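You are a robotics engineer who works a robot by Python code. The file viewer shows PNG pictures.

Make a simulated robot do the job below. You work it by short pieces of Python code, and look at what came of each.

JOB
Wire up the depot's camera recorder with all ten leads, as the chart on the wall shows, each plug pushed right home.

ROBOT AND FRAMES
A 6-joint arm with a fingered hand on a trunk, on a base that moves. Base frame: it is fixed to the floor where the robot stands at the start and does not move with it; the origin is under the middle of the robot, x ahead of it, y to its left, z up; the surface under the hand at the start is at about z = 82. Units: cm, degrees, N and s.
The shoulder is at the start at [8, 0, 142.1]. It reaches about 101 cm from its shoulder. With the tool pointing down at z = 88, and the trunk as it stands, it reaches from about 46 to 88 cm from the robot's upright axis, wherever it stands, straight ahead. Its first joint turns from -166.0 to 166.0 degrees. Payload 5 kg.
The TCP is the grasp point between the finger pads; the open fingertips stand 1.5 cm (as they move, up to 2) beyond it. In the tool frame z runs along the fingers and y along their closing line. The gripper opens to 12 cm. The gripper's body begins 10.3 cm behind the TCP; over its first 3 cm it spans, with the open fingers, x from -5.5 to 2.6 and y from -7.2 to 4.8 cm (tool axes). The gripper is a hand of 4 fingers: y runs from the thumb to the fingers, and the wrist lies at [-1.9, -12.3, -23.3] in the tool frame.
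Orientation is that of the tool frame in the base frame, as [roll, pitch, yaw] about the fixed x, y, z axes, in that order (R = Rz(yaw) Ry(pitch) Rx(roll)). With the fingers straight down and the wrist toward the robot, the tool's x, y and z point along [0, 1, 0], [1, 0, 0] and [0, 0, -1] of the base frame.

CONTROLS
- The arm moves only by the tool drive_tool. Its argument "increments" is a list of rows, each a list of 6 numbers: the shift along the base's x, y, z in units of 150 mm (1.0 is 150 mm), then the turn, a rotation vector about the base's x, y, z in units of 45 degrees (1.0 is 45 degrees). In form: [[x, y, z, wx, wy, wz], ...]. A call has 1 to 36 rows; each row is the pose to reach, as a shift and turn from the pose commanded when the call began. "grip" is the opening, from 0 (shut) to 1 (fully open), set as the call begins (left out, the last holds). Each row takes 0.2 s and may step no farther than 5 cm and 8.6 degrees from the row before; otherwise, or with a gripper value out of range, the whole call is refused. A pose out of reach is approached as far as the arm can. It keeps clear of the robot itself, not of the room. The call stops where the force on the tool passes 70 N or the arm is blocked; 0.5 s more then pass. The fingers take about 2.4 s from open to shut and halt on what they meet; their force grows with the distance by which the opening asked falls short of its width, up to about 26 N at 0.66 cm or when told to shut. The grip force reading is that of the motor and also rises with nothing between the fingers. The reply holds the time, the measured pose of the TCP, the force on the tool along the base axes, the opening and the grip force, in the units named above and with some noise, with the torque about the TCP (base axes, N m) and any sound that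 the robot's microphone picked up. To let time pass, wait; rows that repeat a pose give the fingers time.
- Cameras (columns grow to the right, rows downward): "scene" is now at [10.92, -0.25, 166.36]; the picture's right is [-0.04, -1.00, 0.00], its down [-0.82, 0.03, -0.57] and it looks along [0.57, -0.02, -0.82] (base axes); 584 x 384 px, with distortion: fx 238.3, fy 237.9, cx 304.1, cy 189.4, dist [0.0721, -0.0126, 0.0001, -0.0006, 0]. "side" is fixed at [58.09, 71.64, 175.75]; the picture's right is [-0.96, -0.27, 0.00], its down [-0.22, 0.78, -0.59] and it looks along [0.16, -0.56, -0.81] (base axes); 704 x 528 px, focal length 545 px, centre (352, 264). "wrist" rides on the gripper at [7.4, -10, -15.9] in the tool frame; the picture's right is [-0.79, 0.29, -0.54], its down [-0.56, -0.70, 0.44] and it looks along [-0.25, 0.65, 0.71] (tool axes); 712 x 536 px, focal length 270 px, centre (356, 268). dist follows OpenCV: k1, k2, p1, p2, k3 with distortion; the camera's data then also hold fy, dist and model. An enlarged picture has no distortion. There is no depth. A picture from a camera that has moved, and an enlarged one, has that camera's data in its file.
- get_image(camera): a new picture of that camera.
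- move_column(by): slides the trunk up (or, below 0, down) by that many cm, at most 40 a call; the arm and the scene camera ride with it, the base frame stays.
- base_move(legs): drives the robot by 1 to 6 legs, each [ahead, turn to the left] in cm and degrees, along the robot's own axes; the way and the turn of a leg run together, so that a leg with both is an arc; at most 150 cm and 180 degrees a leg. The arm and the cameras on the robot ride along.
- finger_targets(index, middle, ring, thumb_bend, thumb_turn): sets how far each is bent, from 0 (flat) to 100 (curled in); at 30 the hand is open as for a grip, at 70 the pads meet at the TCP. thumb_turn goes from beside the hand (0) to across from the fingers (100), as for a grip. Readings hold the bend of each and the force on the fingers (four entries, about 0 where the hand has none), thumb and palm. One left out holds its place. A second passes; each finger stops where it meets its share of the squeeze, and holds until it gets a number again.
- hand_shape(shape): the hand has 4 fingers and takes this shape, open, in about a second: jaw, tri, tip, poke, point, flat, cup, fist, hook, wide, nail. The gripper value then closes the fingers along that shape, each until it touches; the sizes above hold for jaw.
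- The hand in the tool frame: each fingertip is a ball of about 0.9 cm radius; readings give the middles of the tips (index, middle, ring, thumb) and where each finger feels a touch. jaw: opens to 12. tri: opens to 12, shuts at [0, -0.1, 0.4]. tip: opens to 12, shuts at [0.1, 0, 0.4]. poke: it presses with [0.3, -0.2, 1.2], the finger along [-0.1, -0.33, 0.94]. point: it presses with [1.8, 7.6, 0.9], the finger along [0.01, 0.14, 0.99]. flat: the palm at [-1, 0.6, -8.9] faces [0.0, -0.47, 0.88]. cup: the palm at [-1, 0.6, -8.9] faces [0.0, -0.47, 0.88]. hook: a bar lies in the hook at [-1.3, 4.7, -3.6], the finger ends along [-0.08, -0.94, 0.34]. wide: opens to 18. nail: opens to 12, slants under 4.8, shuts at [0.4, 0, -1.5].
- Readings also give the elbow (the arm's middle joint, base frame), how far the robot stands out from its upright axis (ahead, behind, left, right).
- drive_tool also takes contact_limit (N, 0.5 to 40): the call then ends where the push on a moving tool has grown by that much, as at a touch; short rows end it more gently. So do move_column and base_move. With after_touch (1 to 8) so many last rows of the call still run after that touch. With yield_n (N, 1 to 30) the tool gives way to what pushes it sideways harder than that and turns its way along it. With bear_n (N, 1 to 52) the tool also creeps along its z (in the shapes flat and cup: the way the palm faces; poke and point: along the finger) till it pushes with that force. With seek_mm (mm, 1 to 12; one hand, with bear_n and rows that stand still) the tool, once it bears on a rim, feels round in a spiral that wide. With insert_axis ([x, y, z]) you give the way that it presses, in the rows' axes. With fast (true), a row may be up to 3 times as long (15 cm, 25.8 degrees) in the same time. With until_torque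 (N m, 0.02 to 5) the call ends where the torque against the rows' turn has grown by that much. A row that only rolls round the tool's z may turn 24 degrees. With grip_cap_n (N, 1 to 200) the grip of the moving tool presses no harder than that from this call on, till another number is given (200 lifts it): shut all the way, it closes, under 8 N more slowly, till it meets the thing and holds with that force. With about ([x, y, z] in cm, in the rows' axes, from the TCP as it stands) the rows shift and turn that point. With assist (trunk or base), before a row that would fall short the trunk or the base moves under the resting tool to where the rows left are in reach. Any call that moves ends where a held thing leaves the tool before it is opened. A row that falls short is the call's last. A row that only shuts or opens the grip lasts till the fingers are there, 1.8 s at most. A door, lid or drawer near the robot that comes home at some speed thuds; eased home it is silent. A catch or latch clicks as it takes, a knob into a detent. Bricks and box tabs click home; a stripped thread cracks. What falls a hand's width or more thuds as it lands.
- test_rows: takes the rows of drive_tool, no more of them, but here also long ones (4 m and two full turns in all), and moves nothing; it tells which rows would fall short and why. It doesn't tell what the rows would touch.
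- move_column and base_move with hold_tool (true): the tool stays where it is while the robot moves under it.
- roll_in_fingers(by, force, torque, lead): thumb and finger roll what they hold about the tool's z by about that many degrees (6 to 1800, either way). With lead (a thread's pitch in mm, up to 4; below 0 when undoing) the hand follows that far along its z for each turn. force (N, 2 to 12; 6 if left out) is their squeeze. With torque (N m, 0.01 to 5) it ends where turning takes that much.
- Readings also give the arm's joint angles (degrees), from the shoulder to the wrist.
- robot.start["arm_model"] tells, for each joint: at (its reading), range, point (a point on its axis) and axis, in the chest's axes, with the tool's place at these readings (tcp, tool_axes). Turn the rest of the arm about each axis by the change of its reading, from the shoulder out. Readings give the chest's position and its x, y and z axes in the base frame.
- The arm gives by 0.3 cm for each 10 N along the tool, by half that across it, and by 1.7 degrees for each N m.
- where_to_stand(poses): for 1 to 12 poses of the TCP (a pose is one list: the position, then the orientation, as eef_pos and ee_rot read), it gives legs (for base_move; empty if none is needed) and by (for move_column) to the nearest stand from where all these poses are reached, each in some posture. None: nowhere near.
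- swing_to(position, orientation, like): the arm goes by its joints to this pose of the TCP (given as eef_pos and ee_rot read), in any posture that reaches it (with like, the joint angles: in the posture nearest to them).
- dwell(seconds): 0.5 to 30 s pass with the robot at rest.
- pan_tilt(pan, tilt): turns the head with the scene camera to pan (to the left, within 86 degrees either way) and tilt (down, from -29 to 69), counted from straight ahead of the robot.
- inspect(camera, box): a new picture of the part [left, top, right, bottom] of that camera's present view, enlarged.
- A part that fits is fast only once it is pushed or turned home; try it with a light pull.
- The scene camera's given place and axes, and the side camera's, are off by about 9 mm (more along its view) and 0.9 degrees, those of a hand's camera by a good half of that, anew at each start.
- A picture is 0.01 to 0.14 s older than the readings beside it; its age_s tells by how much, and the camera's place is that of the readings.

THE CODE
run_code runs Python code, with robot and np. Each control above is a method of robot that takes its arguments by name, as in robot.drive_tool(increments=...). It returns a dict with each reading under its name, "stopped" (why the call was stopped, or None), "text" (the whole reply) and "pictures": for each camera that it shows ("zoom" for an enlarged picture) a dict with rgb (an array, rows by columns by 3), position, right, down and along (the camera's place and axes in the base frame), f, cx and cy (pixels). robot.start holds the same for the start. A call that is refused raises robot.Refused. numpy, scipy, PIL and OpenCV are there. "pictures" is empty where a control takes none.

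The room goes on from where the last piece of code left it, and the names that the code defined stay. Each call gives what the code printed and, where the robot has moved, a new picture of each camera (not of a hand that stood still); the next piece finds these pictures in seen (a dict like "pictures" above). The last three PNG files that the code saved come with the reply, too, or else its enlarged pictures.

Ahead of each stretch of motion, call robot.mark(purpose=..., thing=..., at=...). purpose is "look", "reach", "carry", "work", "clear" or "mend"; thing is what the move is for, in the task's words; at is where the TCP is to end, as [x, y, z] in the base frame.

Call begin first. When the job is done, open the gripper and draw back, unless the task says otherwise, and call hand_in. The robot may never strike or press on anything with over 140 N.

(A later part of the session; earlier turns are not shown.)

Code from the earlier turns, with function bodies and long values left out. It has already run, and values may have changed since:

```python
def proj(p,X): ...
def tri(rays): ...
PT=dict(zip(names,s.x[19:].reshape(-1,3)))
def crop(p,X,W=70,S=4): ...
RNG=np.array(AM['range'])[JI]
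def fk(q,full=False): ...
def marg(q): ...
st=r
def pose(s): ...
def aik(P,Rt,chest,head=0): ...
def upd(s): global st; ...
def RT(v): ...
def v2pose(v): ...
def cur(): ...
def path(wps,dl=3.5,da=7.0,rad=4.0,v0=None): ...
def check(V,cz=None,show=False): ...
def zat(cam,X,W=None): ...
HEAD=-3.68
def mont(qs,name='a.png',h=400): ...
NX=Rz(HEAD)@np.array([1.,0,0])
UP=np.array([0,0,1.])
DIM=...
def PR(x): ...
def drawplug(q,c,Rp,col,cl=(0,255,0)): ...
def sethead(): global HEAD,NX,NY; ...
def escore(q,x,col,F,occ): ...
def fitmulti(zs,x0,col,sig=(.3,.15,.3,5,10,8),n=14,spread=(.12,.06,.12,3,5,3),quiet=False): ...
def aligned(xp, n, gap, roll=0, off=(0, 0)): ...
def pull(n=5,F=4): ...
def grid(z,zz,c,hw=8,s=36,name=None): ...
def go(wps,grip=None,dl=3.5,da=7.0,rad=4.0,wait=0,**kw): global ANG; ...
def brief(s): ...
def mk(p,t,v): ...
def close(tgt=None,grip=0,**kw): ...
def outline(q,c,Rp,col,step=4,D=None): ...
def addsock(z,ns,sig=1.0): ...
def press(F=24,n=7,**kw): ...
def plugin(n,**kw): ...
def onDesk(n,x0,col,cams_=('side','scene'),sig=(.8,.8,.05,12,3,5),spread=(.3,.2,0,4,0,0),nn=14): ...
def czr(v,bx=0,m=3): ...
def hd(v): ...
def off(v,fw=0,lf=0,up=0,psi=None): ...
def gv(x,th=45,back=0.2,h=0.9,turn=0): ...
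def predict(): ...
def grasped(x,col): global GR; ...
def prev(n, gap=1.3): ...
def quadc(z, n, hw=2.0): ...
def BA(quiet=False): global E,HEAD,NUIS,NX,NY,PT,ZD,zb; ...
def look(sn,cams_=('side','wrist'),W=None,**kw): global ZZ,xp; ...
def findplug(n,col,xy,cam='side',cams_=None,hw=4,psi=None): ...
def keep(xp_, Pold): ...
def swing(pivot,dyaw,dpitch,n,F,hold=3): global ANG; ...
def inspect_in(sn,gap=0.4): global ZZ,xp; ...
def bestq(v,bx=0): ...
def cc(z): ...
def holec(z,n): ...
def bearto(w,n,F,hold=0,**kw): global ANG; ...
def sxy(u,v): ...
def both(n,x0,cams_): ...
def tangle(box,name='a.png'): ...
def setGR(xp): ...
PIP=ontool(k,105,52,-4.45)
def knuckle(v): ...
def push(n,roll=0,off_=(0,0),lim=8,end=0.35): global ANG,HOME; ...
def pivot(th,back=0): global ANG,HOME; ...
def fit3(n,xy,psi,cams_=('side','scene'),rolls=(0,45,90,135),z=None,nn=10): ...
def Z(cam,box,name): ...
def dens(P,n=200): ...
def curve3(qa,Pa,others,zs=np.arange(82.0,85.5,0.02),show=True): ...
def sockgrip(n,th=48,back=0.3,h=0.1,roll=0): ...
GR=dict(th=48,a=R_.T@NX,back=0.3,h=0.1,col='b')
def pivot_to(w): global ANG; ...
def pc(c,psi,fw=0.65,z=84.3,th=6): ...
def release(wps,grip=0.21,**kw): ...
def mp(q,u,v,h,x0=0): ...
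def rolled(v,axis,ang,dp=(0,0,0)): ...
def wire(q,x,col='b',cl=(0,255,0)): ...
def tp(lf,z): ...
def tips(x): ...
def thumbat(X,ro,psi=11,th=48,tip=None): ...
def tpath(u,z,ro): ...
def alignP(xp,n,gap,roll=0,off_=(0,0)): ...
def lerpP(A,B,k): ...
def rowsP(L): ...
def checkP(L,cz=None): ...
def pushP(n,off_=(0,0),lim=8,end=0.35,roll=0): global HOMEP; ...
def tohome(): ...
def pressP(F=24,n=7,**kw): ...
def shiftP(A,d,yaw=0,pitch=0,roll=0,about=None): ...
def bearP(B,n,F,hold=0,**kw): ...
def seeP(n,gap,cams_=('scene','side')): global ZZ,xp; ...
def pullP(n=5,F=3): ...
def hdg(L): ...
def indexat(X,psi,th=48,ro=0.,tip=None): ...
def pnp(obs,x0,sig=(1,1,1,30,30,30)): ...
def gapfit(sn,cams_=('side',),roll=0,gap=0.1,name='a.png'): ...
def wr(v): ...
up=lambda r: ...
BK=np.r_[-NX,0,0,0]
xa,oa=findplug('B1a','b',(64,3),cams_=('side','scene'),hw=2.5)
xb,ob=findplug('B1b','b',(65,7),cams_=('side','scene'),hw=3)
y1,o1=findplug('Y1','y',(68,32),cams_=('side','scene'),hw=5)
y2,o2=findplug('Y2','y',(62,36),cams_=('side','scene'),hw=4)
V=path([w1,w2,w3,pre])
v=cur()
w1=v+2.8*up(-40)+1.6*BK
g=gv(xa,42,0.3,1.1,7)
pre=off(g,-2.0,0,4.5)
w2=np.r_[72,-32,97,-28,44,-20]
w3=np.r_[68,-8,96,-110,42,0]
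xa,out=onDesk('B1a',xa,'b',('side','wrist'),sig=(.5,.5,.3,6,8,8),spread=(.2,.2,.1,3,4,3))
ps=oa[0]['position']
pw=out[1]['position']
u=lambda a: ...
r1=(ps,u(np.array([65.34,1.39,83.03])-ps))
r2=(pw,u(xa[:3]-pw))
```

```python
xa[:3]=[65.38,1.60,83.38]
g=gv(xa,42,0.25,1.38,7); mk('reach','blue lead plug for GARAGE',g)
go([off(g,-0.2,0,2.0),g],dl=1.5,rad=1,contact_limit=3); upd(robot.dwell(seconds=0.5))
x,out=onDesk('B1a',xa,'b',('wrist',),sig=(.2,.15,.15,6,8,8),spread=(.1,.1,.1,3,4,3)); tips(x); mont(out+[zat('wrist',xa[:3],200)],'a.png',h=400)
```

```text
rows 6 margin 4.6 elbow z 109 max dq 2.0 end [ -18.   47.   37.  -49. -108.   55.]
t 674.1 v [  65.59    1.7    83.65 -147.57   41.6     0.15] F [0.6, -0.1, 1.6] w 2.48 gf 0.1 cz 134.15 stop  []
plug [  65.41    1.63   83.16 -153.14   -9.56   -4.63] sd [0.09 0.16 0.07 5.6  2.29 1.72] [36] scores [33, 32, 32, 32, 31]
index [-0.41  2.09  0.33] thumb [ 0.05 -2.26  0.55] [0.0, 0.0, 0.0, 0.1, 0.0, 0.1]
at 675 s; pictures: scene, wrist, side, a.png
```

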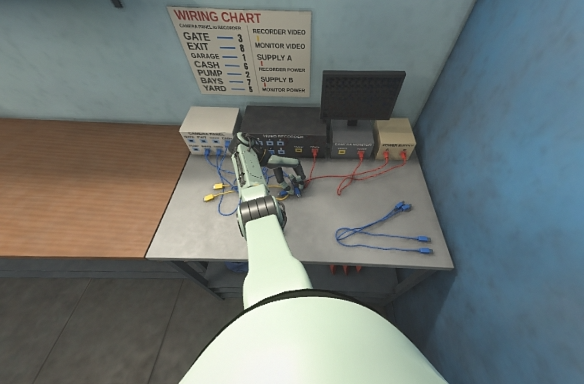

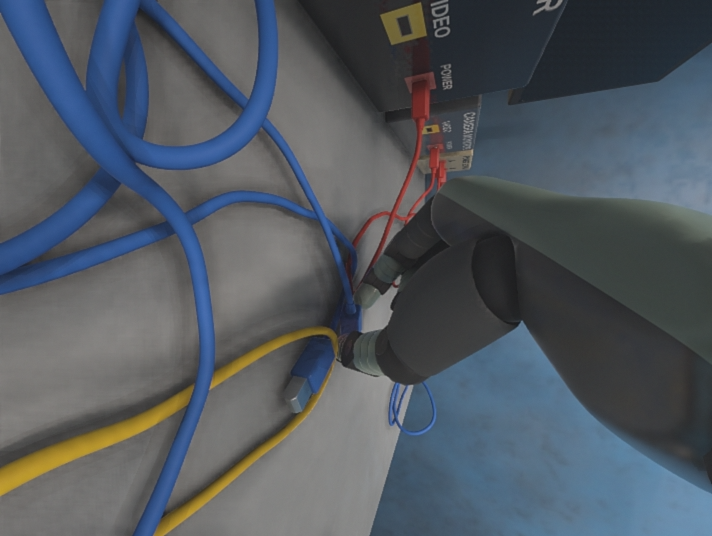

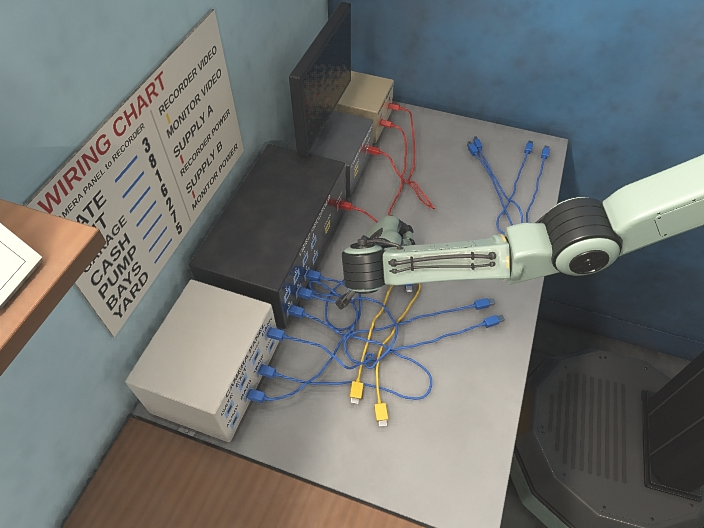

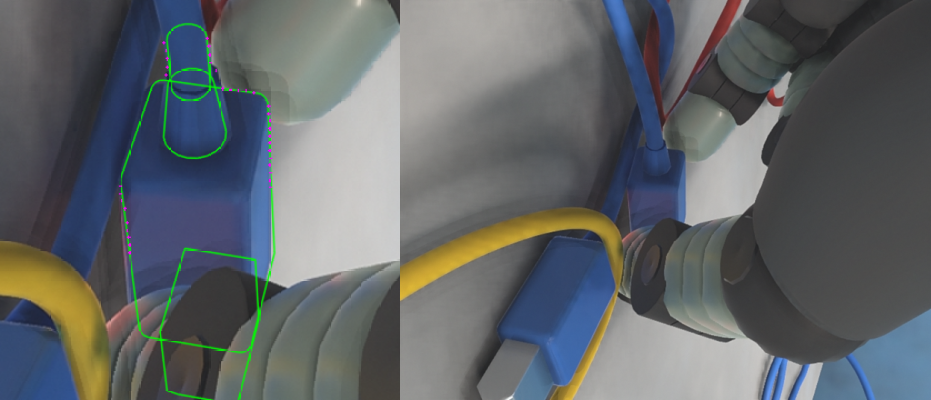

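```python
t=cur(); t[2]-=0.32; t=off(t,-0.1,-0.05,0); close(t); 
upd(robot.dwell(seconds=0.5)); grasped(x,'b'); GR['h']=0.15
x0=predict(); x0[4]=-8
xx,out=fitmulti([zat('wrist',x0[:3]+0.6*PR(x0)[1][:,0])],x0,'b',sig=(.25,.08,.25,3,8,4)); tips(xx); mont(out+[zat('wrist',xa[:3],200)],'a.png',h=400)
```

```text
t 675.5 v [  65.73    1.74   83.29 -147.63   41.6     0.3 ] F [2.4, -1.9, 3.1] w 0.96 gf 0.1 cz 134.16 stop  []
[0.3, 0.0, 0.1, 0.0, 0.5, 0.0] [0.13, 1.8, 0.53] [0.08, -1.55, 0.41]
{'th': np.float64(41.60155976981761), 'a': array([-0.748, -0.   ,  0.664]), 'back': 0.13170428292685105, 'h': np.float64(0.7970344753996983), 'col': 'b'} [  65.46     1.803   82.691 -135.569   -3.92   -17.5  ]
plug [  65.59    1.72   83.39 -132.4    -9.32  -21.54] sd [0.14 0.19 0.08 6.1  3.05 1.94] [33] scores [32, 31, 31, 31, 29]
index [ 0.    1.48 -0.37] thumb [-0.09 -1.3   0.5 ] [25.6, 0.0, 0.0, 0.0, 23.3, 0.0]
at 676 s; pictures: scene, wrist, side, a.png
```

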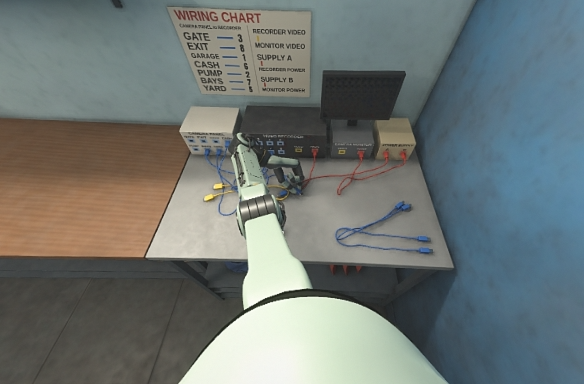

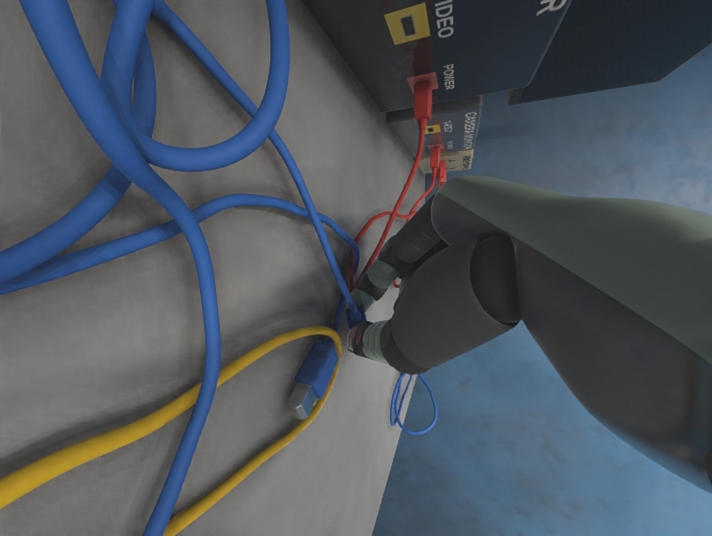

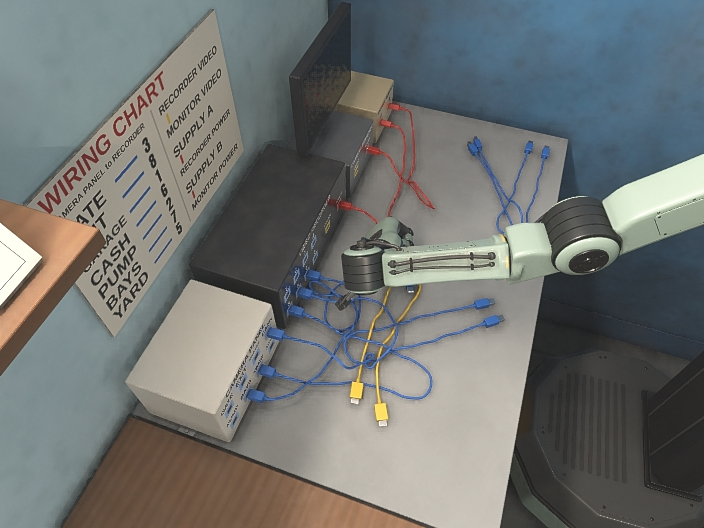

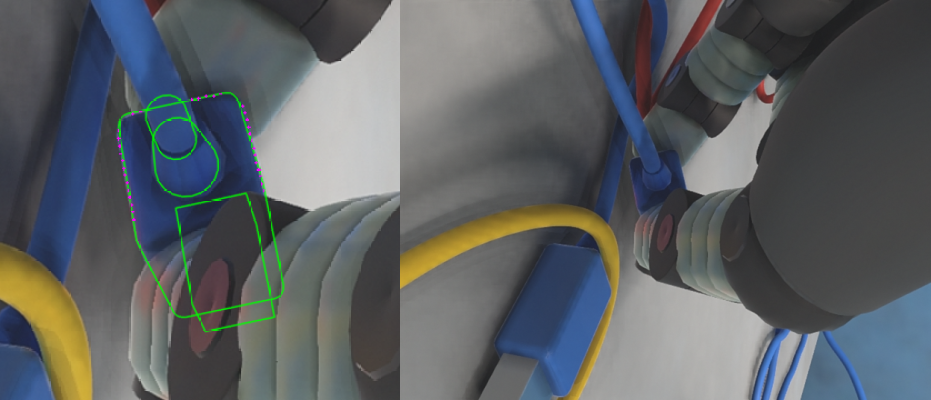

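```python
print(st['fingertips'],st['finger forces'],st['touch'],st['gripper_opening'] if 'gripper_opening' in st else '',st['ft_force'] if 'ft_force' in st else '')
setGR(xx); 
for n in ('GARAGE','1'):
    v=prev(n); print(n,v.round(1),czr(v),knuckle(v+np.r_[2.6*NX,0,0,0]))
```

```text
[[0.79, 1.42, 0.57], [-1.06, -0.56, -5.88], [-3.29, -0.8, -6.92], [-0.29, -1.28, 0.33]] [25.6, 0.0, 0.0, 0.0, 23.3, 0.0] [[0.5, 1.01, 0.54], None, None, [-0.08, -0.62, 0.44]]  
in hand [ 0.05 -0.06 -0.09] theta_eff 51.4
GARAGE [ 82.   34.7  90.8 -15.1  46.   19.3] (125, 150) 0.6772330040129018
1 [ 81.2  21.3  90.8 -15.1  46.   19.3] (128, 155) 0.6666597791382775
at 676 s; pictures: none, as the robot has not moved
```

```python
robot.mark(purpose='mend',thing='settle blue plug in the pinch',at=st['eef_pos'])
upd(robot.drive_tool(increments=[[0]*6]*4,grip=0,grip_cap_n=2)); brief(st); print(st['fingertips'][0],st['fingertips'][3],st['finger forces'])
x0=predict()
xx,out=fitmulti([zat('wrist',x0[:3]+0.6*PR(x0)[1][:,0])],x0,'b',sig=(.25,.08,.25,5,8,6)); tips(xx); mont(out+[zat('wrist',xa[:3],200)],'a.png',h=400)
```

```text
t 677.5 v [  65.56    1.91   83.28 -147.53   41.6     0.07] F [0.4, 1.1, 1.6] w 0.46 gf 2.7 cz 134.32 stop  ['mean force: [-0.02, 0.18, 2.37]']
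[0.13, 1.5, 0.61] [-0.21, -1.55, 0.44] [5.9, 0.1, 0.0, 0.0, 5.9, 0.1]
plug [  65.39    1.85   83.19 -144.61   -6.48   -6.13] sd [0.08 0.11 0.05 3.68 2.11 1.63] [40] scores [33, 33, 33, 33, 33]
index [-0.04  1.55 -0.07] thumb [-0.05 -1.5   0.28] [5.9, 0.1, 0.0, 0.0, 5.9, 0.1]
at 678 s; pictures: scene, wrist, side, a.png
```

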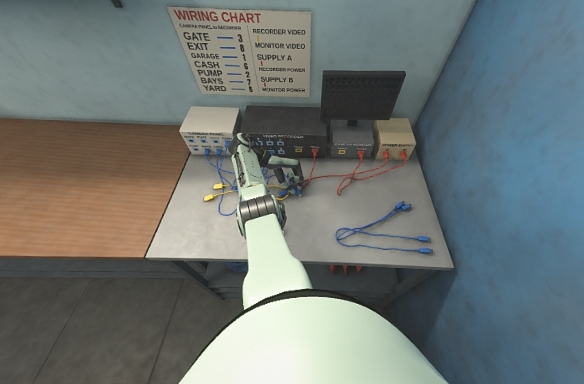

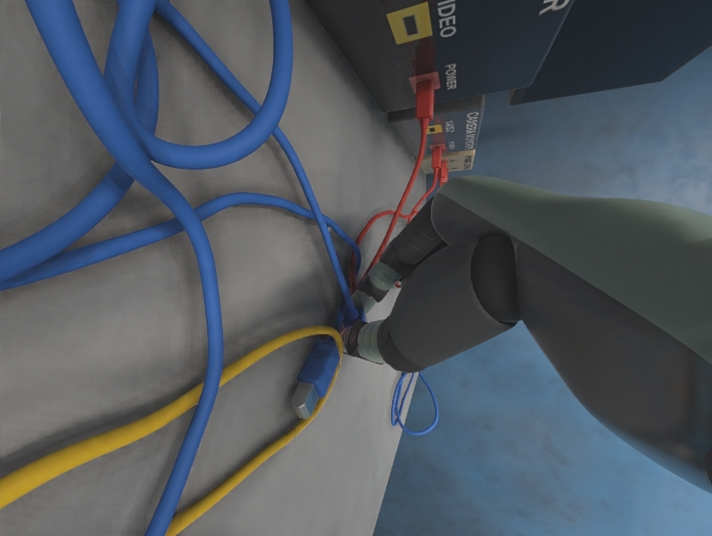

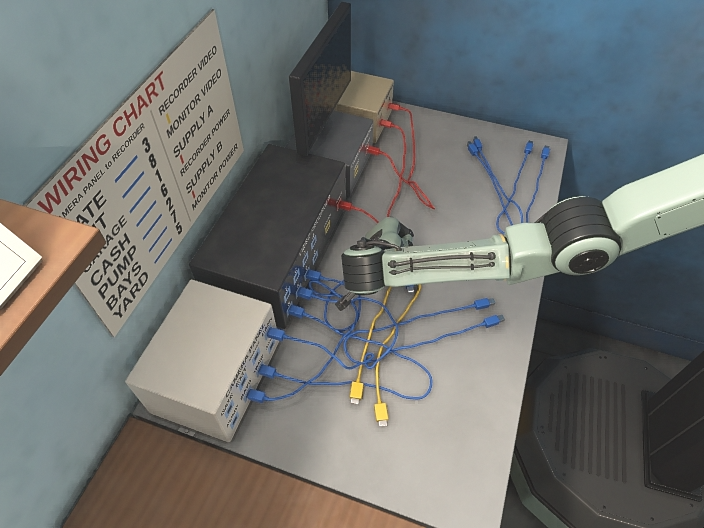

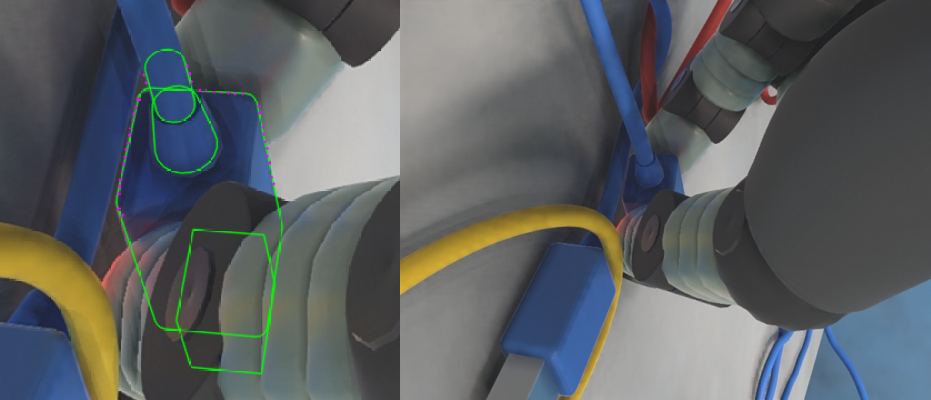

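```python
setGR(xx); v=cur(); e=np.r_[51,-3,99,-105,42,0]; mk('carry','blue lead plug to GARAGE',prev('GARAGE'))
go([v+[-1,-0.3,2.2,0,0,0],np.r_[58,-2,91,-130,42,0],e],dl=1.8,rad=3,grip=0,grip_cap_n=8)
print(st['fingertips'][0],st['fingertips'][3],st['finger forces'])
p1=Z('wrist',[0,0,500,376],'t1.png')
```

```text
in hand [ 0.05 -0.01 -0.1 ] theta_eff 48.1
rows 15 margin 1.2 elbow z 95 max dq 10.0 end [ -22.   12.  126.  -57. -110.  -12.]
t 681.0 v [  51.29   -3.14   99.04 -105.23   42.1     0.07] F [0.6, 0.1, -0.5] w 0.26 gf 8.1 cz 134.32 stop  []
[0.22, 1.35, 0.57] [-0.13, -1.54, 0.35] [10.1, 0.1, 0.0, 0.0, 9.9, 0.1]
at 681 s; pictures: scene, wrist, side, t1.png
```

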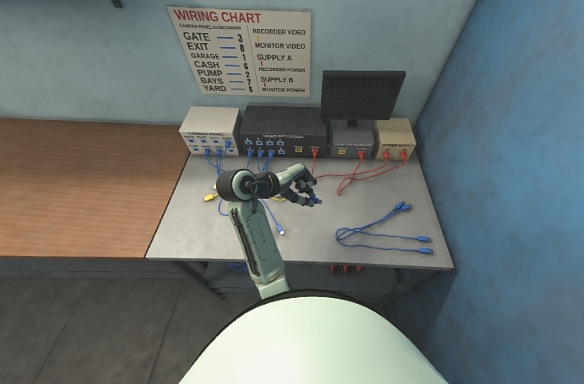

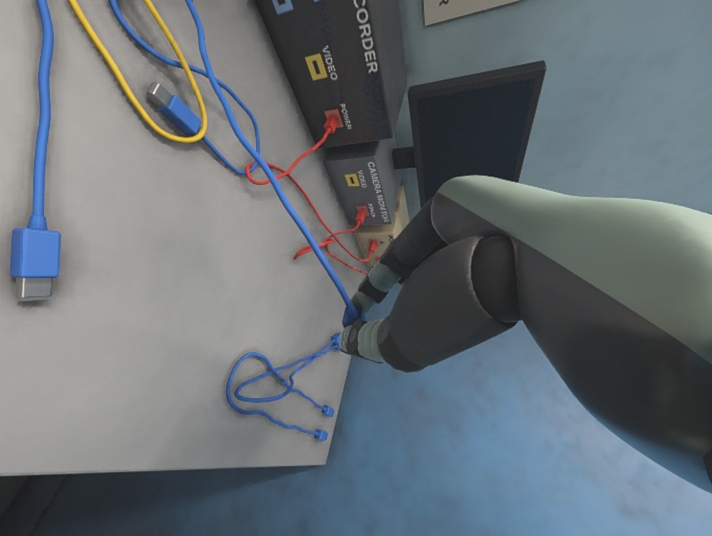

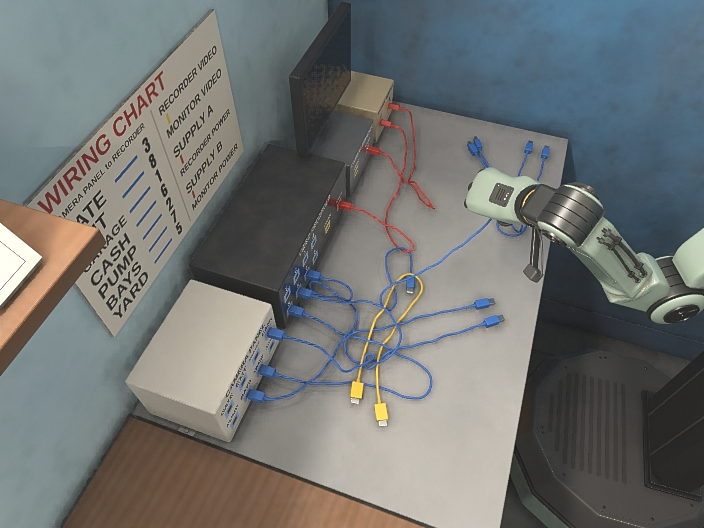

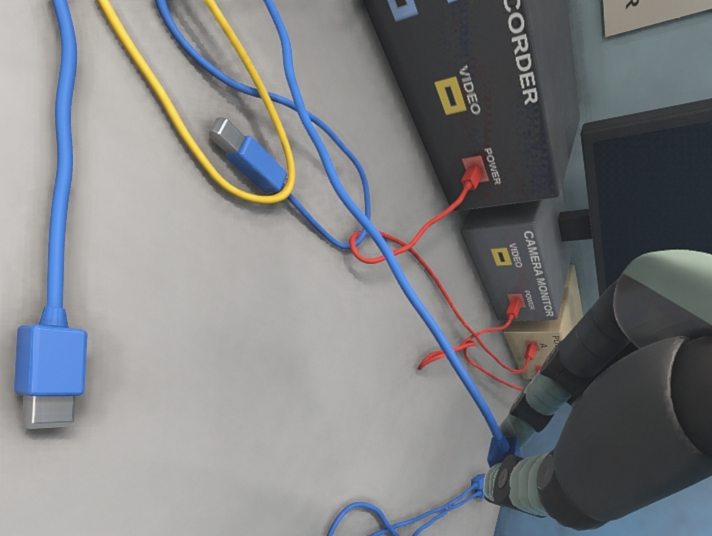

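```python
p1=Z('side',[320,235,460,340],'t1.png'); p2=Z('side',[270,230,510,410],'t2.png')
```

```text
at 684 s; pictures: t1.png, t2.png
```

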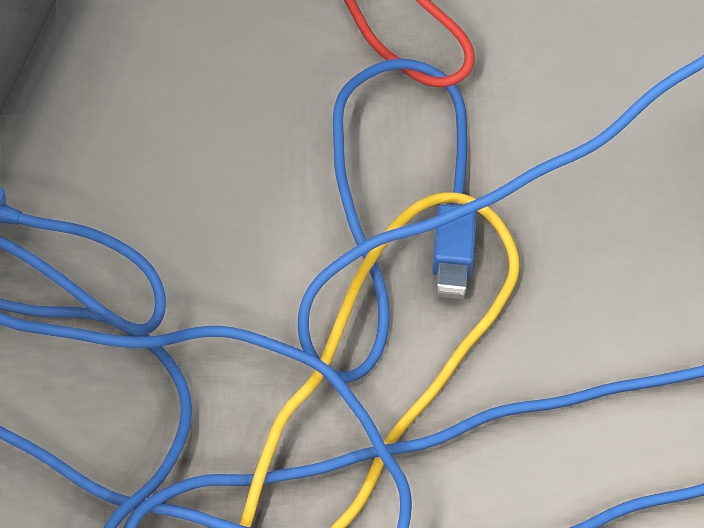

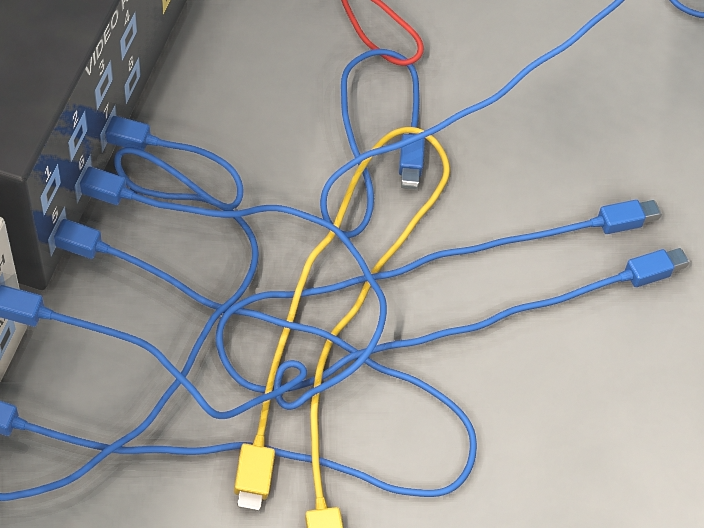

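```python
v=prev('GARAGE',1.0); print(v,czr(v),knuckle(v+np.r_[2.4*NX,0,0,0])); mk('carry','blue lead plug to GARAGE',v)
go([np.r_[67,-1,102,-65,44,0],np.r_[76,12,101,-22,46,0],v+[-3,-2,3,0,0,0],v],dl=2.6,rad=5,grip=0,grip_cap_n=16)
upd(robot.dwell(seconds=0.5)); print(st['fingertips'][0],st['fingertips'][3],st['finger forces']); look('GARAGE')
```

```text
[82.21  34.886 90.694 -5.087 47.683  8.015] (122, 150) 0.7964220083266972
rows 25 margin 7.1 elbow z 95 max dq 6.0 end [-21.  35.  66.  30. -44. -88.]
t 690.0 v [82.07 34.87 90.72 -5.13 47.79  7.85] F [0.4, 0.1, -0.1] w 0.42 gf 15.1 cz 134.32 stop  []
[0.22, 1.35, 0.57] [-0.16, -1.5, 0.32] [18.3, 0.1, 0.0, 0.0, 18.6, 0.0]
plug [82.48 34.92 90.64 -2.05  3.53  4.76] sd [0.01 0.01 0.02 0.63 0.92 1.27] [82, 44] scores [110, 110, 110, 110, 108]
GARAGE tip rel [-0.82  0.23  0.22] body front rel [-2.19  0.19  0.13] ang [1.6 3.5 4.8]
vs predicted [0.32 0.18 0.02] [1.5 3.4 5.7]
at 691 s; pictures: scene, wrist, side, a.png
```

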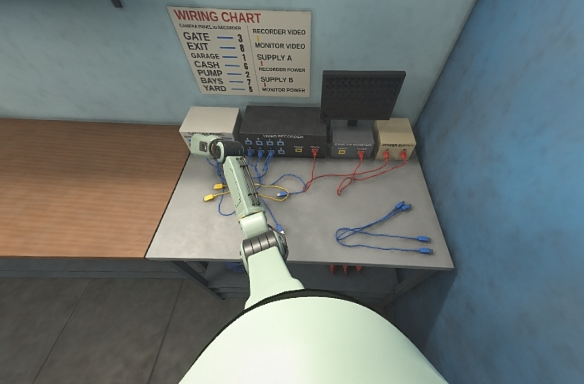

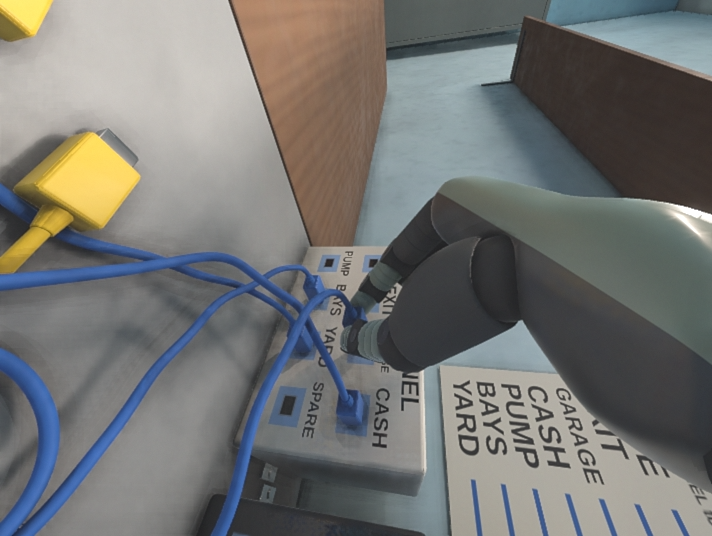

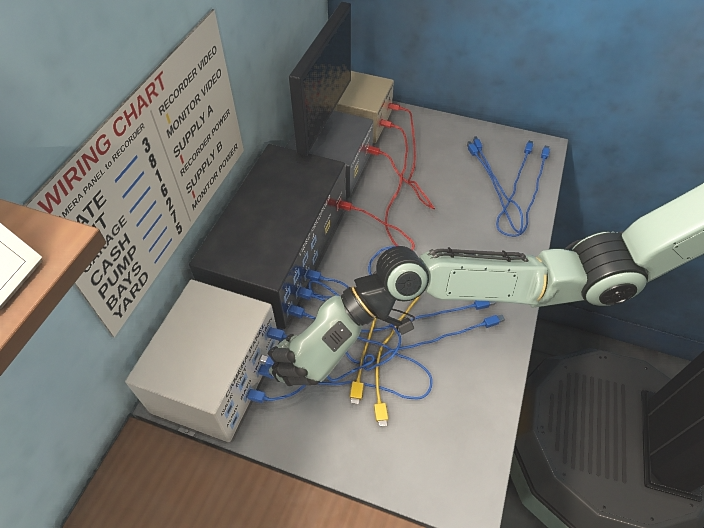

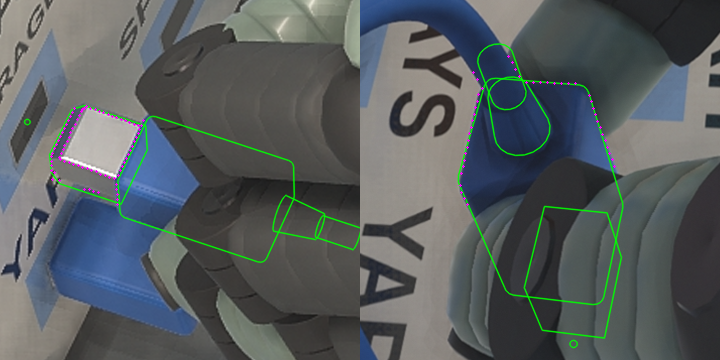

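```python
ok=push('GARAGE',lim=7,end=0.35); print(ok,st['fingertips'][0],st['fingertips'][3],st['finger forces'])
inspect_in('GARAGE',0.55)
```

```text
rows 7 margin 57.7 elbow z 104 max dq 4.0 end [-22.  41.  60.  23. -47. -83.]
t 692.5 v [83.65 34.8  90.74 -6.69 44.57  2.85] F [-5.0, 0.2, -0.2] w 0.42 gf 16.2 cz 134.18 stop  []
to home [-0.62  0.18  0.06] knuckle room 0.77
True [0.23, 1.41, 0.49] [0.07, -1.48, 0.47] [18.9, 0.0, 0.1, 0.1, 18.6, 0.0]
plug [84.01 34.7  90.53 -3.66  1.77  2.66] sd [0.01 0.01 0.01 0.51 0.6  1.24] [53, 47] scores [102, 100, 99, 99, 99]
GARAGE tip rel [0.73 0.02 0.03] body front rel [-0.65  0.02 -0.01] ang [-0.   1.8  2.7]
at 693 s; pictures: scene, wrist, side, a.png
```

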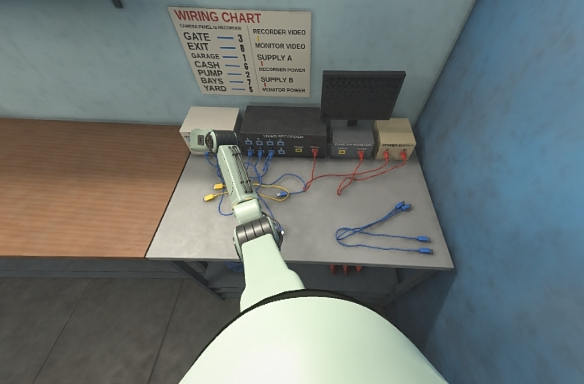

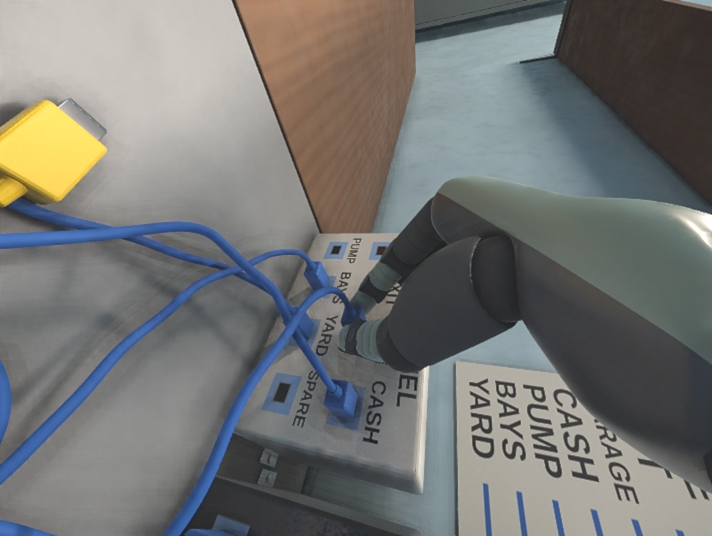

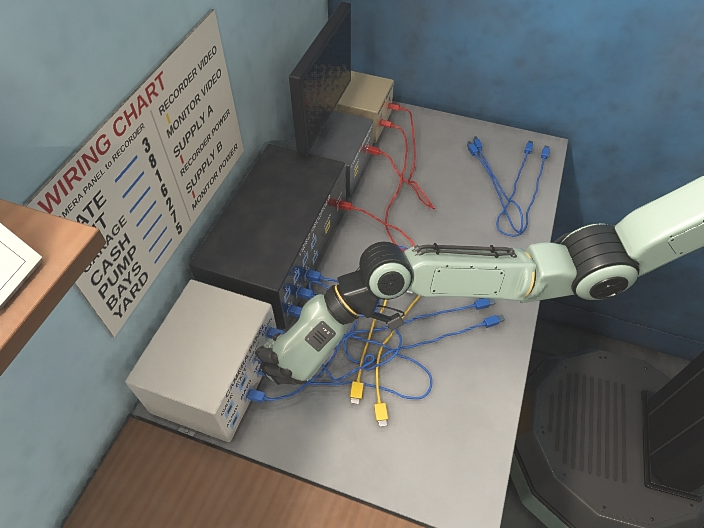

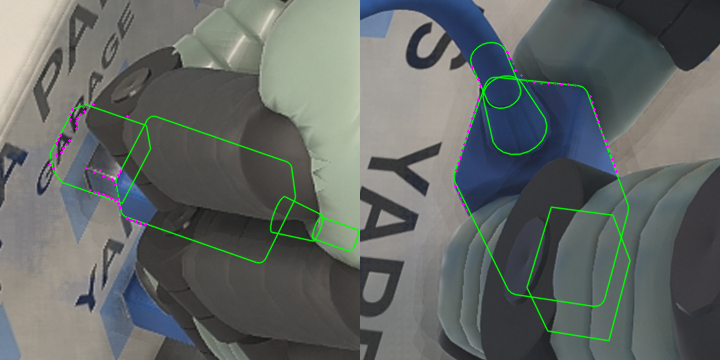

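```python
h=press(24,7,grip=0,grip_cap_n=200); print(h,st['fingertips'][0],st['fingertips'][3])
if h:
    robot.mark(purpose='work',thing='light pull on plug in GARAGE',at=st['eef_pos']); pull(5,3)
inspect_in('GARAGE',0.1)
```

```text
t 694.1 v [84.35 34.87 90.69 -6.66 44.38  3.  ] F [-22.8, -2.1, 3.9] w 0.43 gf 25.6 cz 134.24 stop  ['mean force: [-14.73, -0.9, 2.77]', 'heard: snap']
to home [0.07 0.29 0.01] [28.7, 0.0, 0.1, 0.1, 32.8, 0.0]
True [0.24, 1.31, 0.43] [0.14, -1.51, 0.44]
t 695.4 v [84.14 34.59 90.66 -7.04 44.78  2.98] F [4.9, -0.5, 0.8] w 0.36 gf 26.0 cz 134.23 stop  ['mean force: [-1.95, 0.58, 1.48]']
pull adv [-0.19 -0.29 -0.03]
plug [84.95 34.86 90.42 -8.44  6.79 -1.35] sd [0.02 0.01 0.02 0.56 0.7  1.44] [33, 46] scores [79, 79, 78, 77, 77]
GARAGE tip rel [1.63 0.02 0.15] body front rel [ 0.26  0.13 -0.01] ang [-4.8  6.8 -1.3]
at 695 s; pictures: scene, wrist, side, a.png
```

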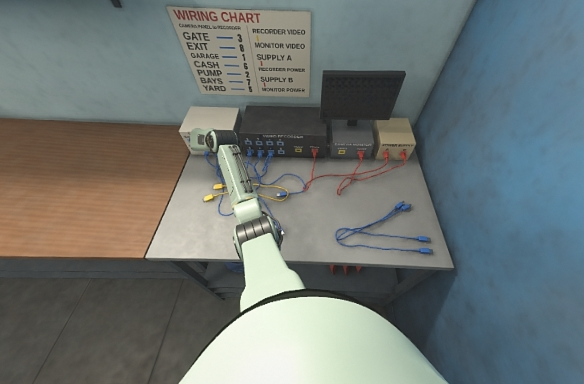

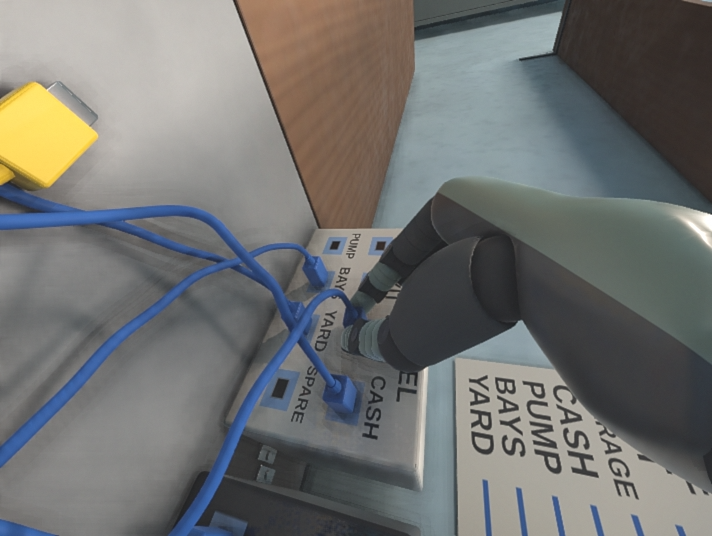

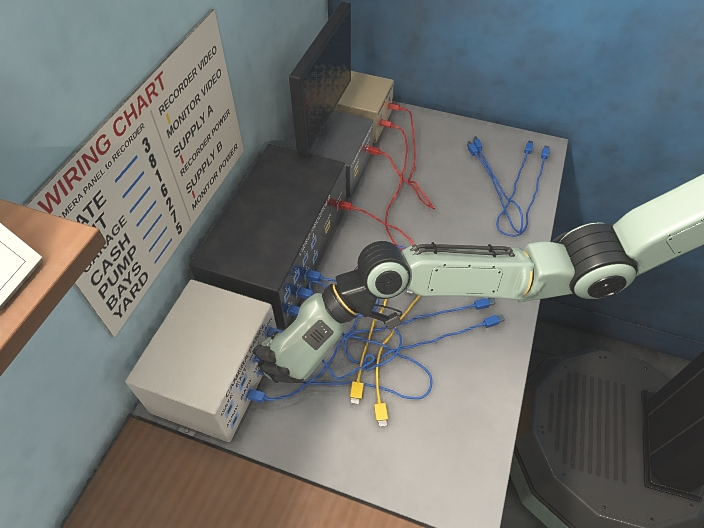

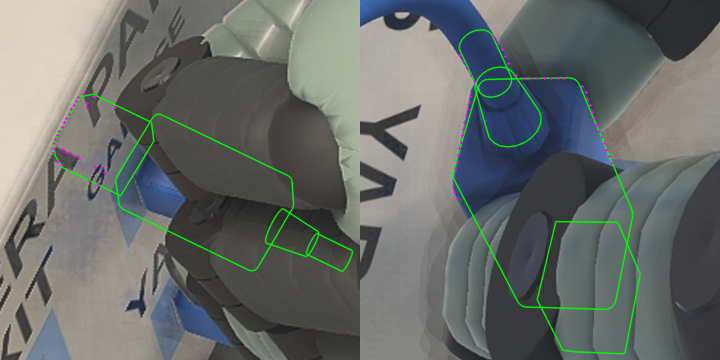

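```python
print([(j['range']) for j in robot.start['arm_model']['joints']] if 'joints' in robot.start['arm_model'] else robot.start['arm_model'])
for n,x in (('y1',y1),('y2',y2),('b',xb)):
    for th in (30,40,48,56):
        print(n,th,[(t,czr(gv(x,th,0.45,0.97,t),m=2)) for t in (-30,-20,-10,0)])
```

```text
{'at': [-61.65, 45.85, 0.0, 90.66, -34.97, -112.5, 40.96], 'range': [[-164.0, 164.0], [-66.0, 124.0], [0.0, 0.0], [2.0, 147.0], [-164.0, 164.0], [-115.0, 115.0], [-172.0, 172.0]], 'point': [[7.99, -0.03, 10.51], [7.99, -0.03, 0.01], [12.15, 7.69, -8.5], [23.14, 28.06, -25.57], [28.03, 37.12, -20.34], [35.58, 51.11, -3.57], [39.79, 51.11, -9.16]], 'axis': [[0.0001, 0.0002, -1.0], [0.8801, -0.4748, 0.0], [0.0, 0.0, 0.0], [0.8801, -0.4748, 0.0], [0.3268, 0.6056, 0.7256], [0.5237, -0.7551, 0.3944], [0.6018, 0.0003, -0.7987]], 'slides': [False, False, False, False, False, False, False], 'tcp': [47.87, 53.06, -26.87], 'tool_axes': [[-0.0002, 1.0, 0.0002], [1.0, 0.0002, 0.0], [0.0, 0.0002, -1.0]]}
y1 30 [(-30, (119, 131)), (-20, (120, 123)), (-10, None), (0, None)]
y1 40 [(-30, (116, 134)), (-20, (120, 126)), (-10, None), (0, None)]
y1 48 [(-30, (118, 134)), (-20, (118, 126)), (-10, None), (0, None)]
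y1 56 [(-30, (120, 132)), (-20, (115, 124)), (-10, None), (0, None)]
y2 30 [(-30, (126, 130)), (-20, None), (-10, None), (0, None)]
y2 40 [(-30, (126, 131)), (-20, None), (-10, None), (0, None)]
y2 48 [(-30, (125, 129)), (-20, None), (-10, None), (0, None)]
y2 56 [(-30, (123, 126)), (-20, None), (-10, None), (0, None)]
b 30 [(-30, None), (-20, None), (-10, None), (0, None)]
b 40 [(-30, None), (-20, None), (-10, None), (0, None)]
b 48 [(-30, None), (-20, None), (-10, None), (0, None)]
b 56 [(-30, None), (-20, None), (-10, None), (0, None)]
at 695 s; pictures: none, as the robot has not moved
```

```python
print(RNG)
for n,x in (('y1',y1),('y2',y2),('b',xb)):
    for cz in (115,125,135):
        Q=aik(*v2pose(gv(x,48,0.45,0.97,0)),np.array([0,0,cz])); print(n,cz,[q.round() for q in Q])
def reach(v,m=2):
    ok={0:[],1:[]}
    for cz in range(106,157):
        Q=aik(*v2pose(v),np.array([0,0,cz]))
        for i,q in enumerate(Q):
            if marg(q)>m and q[2]>10:
                el=fk(q,True)[2][2]+[0,0,cz]
                if el[2]>93 or el[0]<22: ok[i].append(cz)
    return [(min(o),max(o)) if o else None for o in ok.values()]
for n,x in (('y1',y1),('y2',y2),('b',xb)):
    print(n,[(t,reach(gv(x,48,0.45,0.97,t))) for t in (-15,0,15)])
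for s in ('RV','MV','1'): print(s,reach(sockgrip(s)))
```

```text
[[-164.  164.]
 [ -66.  124.]
 [   2.  147.]
 [-164.  164.]
 [-115.  115.]
 [-172.  172.]]
y1 115 []
y1 125 []
y1 135 []
y2 115 []
y2 125 []
y2 135 []
b 115 []
b 125 []
b 135 []
y1 [(-15, [(119, 121), (119, 122)]), (0, [None, None]), (15, [None, None])]
y2 [(-15, [None, None]), (0, [None, None]), (15, [None, None])]
b [(-15, [None, None]), (0, [None, None]), (15, [None, None])]
RV [(125, 152), (125, 152)]
MV [(121, 144), (121, 144)]
1 [(123, 154), (123, 154)]
at 695 s; pictures: none, as the robot has not moved
```

```python
g=gv(y1,-32,0.35,0.97); pre=off(g,-1.0,0,4.5); print(g,czr(g),czr(pre),czr(off(g,16,0,2)))
v=cur(); mid=np.r_[76,33,97,-35,15,0]
release([mid,pre],grip=0.27); mk('reach','yellow lead plug for recorder VIDEO',g)
upd(robot.dwell(seconds=0.5))
y1,out=onDesk('Y1',y1,'y',('side','wrist'),sig=(.5,.5,.15,6,8,8),spread=(.2,.2,.05,3,4,3)); mont(out,'a.png',h=400)
x,o=gapfit('GARAGE'); mont(o,'b.png',h=300)
```

```text
[ 68.652  32.138  83.1   -83.815 -32.      0.   ] (129, 155) (129, 156) (125, 151)
rows 22 margin 34.2 elbow z 98 max dq 8.0 end [-17.  23.  88.  19. -67.  22.]
t 702.0 v [ 68.41  31.13  87.52 -83.8  -32.     0.  ] F [0.7, -0.2, -0.4] w 3.32 gf 0.1 cz 134.16 stop  []
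plug [ 68.56  32.54  82.93  96.37 -14.9   -8.05] sd [0.01 0.01 0.03 0.24 1.28 0.92] [143, 59] scores [191, 191, 191, 191, 191]
plug [84.6  34.6  90.6  -1.43  2.76  1.45] sd [0.02 0.02 0.05 0.76 1.79 1.27] [137] scores [115, 114, 114, 112, 111]
GARAGE tip rel [1.32 0.07 0.14] body front rel [-0.05  0.02  0.08] ang [2.2 2.8 1.4]
at 703 s; pictures: scene, wrist, side, a.png, b.png
```

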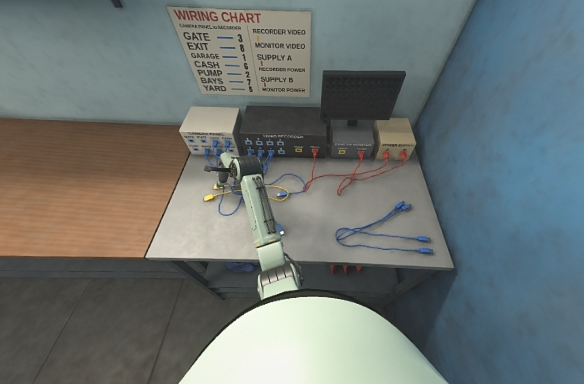

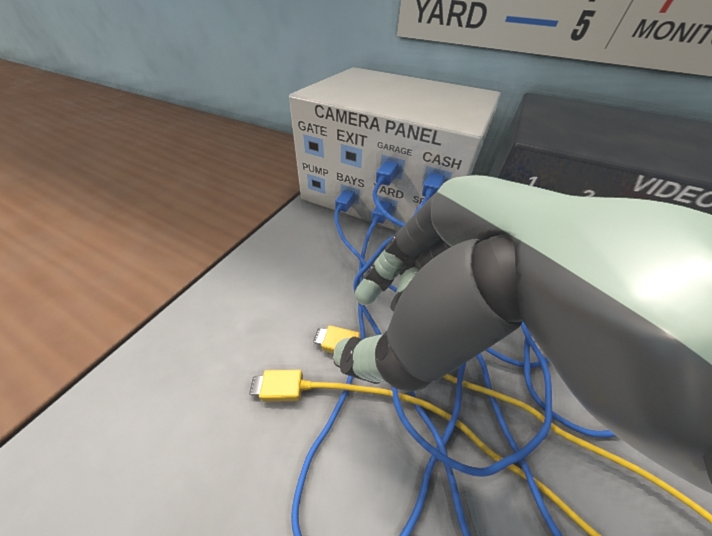

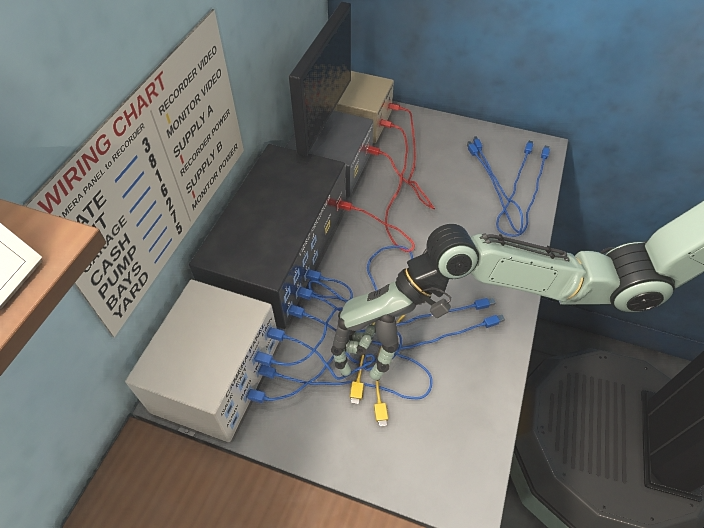

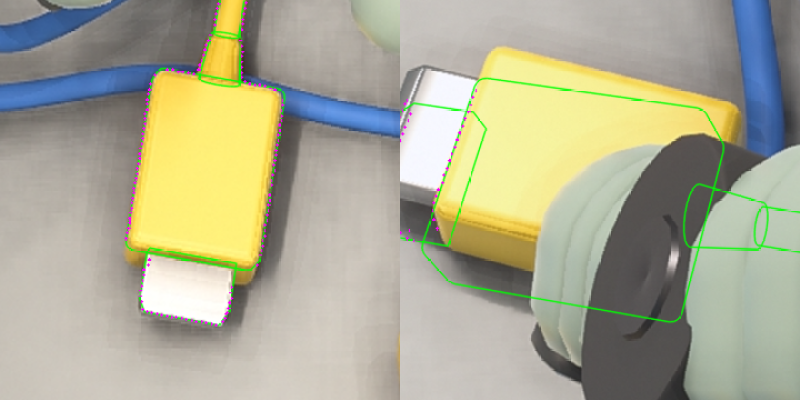

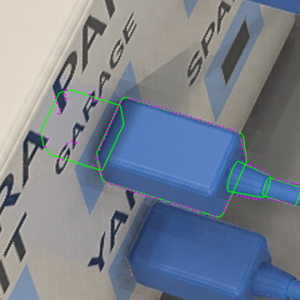

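```python
print(DIM['y'])
zs=[zat(c,y1[:3]) for c in ('side','wrist')]
x0=np.r_[68.65,32.6,82.85,96.3,-5,-5]
x,out=fitmulti(zs[1:],x0+[0.3,-0.2,0,0,0,0],'y',sig=(.6,.6,.05,4,5,5),spread=(.3,.3,.02,2,3,3),n=30)
x2,out2=fitmulti(zs[:1],x0,'y',sig=(.6,.6,.05,4,5,5),spread=(.2,.2,.02,2,3,3),n=30)
mont(out2+out,'a.png',h=450)
P_,R_=pose(st); q=cc(zs[1]); print([proj(q,P_+R_@np.array(t))[0].round() for t in st['fingertips']])
```

```text
{'L': 2.8, 'W': 2.1, 'H': 1.0, 'nl': 0.95, 'nw': 1.4, 'nh': 0.45}
plug [68.88 32.59 82.87 96.72 -5.23 -3.31] sd [0.03 0.02 0.06 0.81 1.19 1.94] [105] scores [103, 103, 103, 103, 103]
plug [ 68.56  32.51  82.86  95.38 -29.4   -7.99] sd [0.01 0.02 0.05 0.27 1.64 1.01] [163] scores [146, 145, 136, 136, 136]
[array([501., -20.]), array([893.,  58.]), array([1138.,  171.]), array([403., 333.])]
at 703 s; pictures: a.png
```

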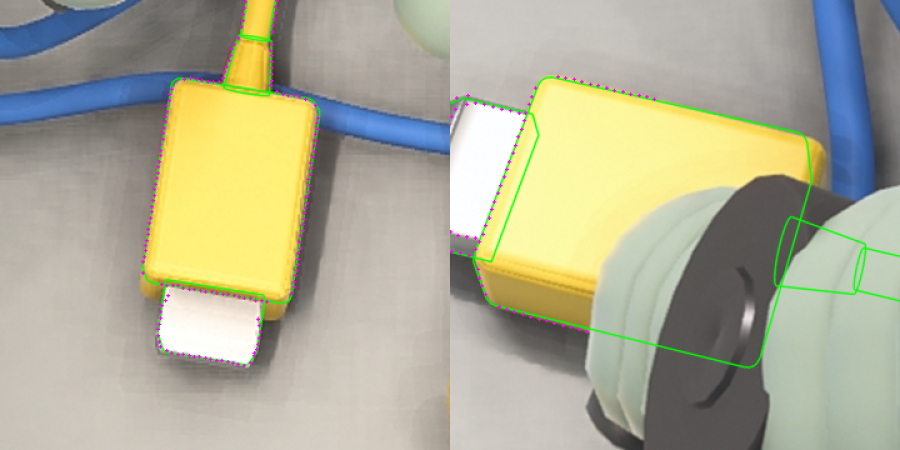

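```python
z2=[zat(c,y2[:3]+0.4*PR(y2)[1][:,0]) for c in ('side','wrist')]
qs=[crop(cc(z2[0]),y2[:3]+0.4*PR(y2)[1][:,0],90,4),crop(cc(z2[1]),y2[:3]+0.4*PR(y2)[1][:,0],260,720/520)]
for q in qs: drawplug(q,*PR(y2),'y')
mont(qs,'a.png',h=720)
```

```text
at 703 s; pictures: a.png
```

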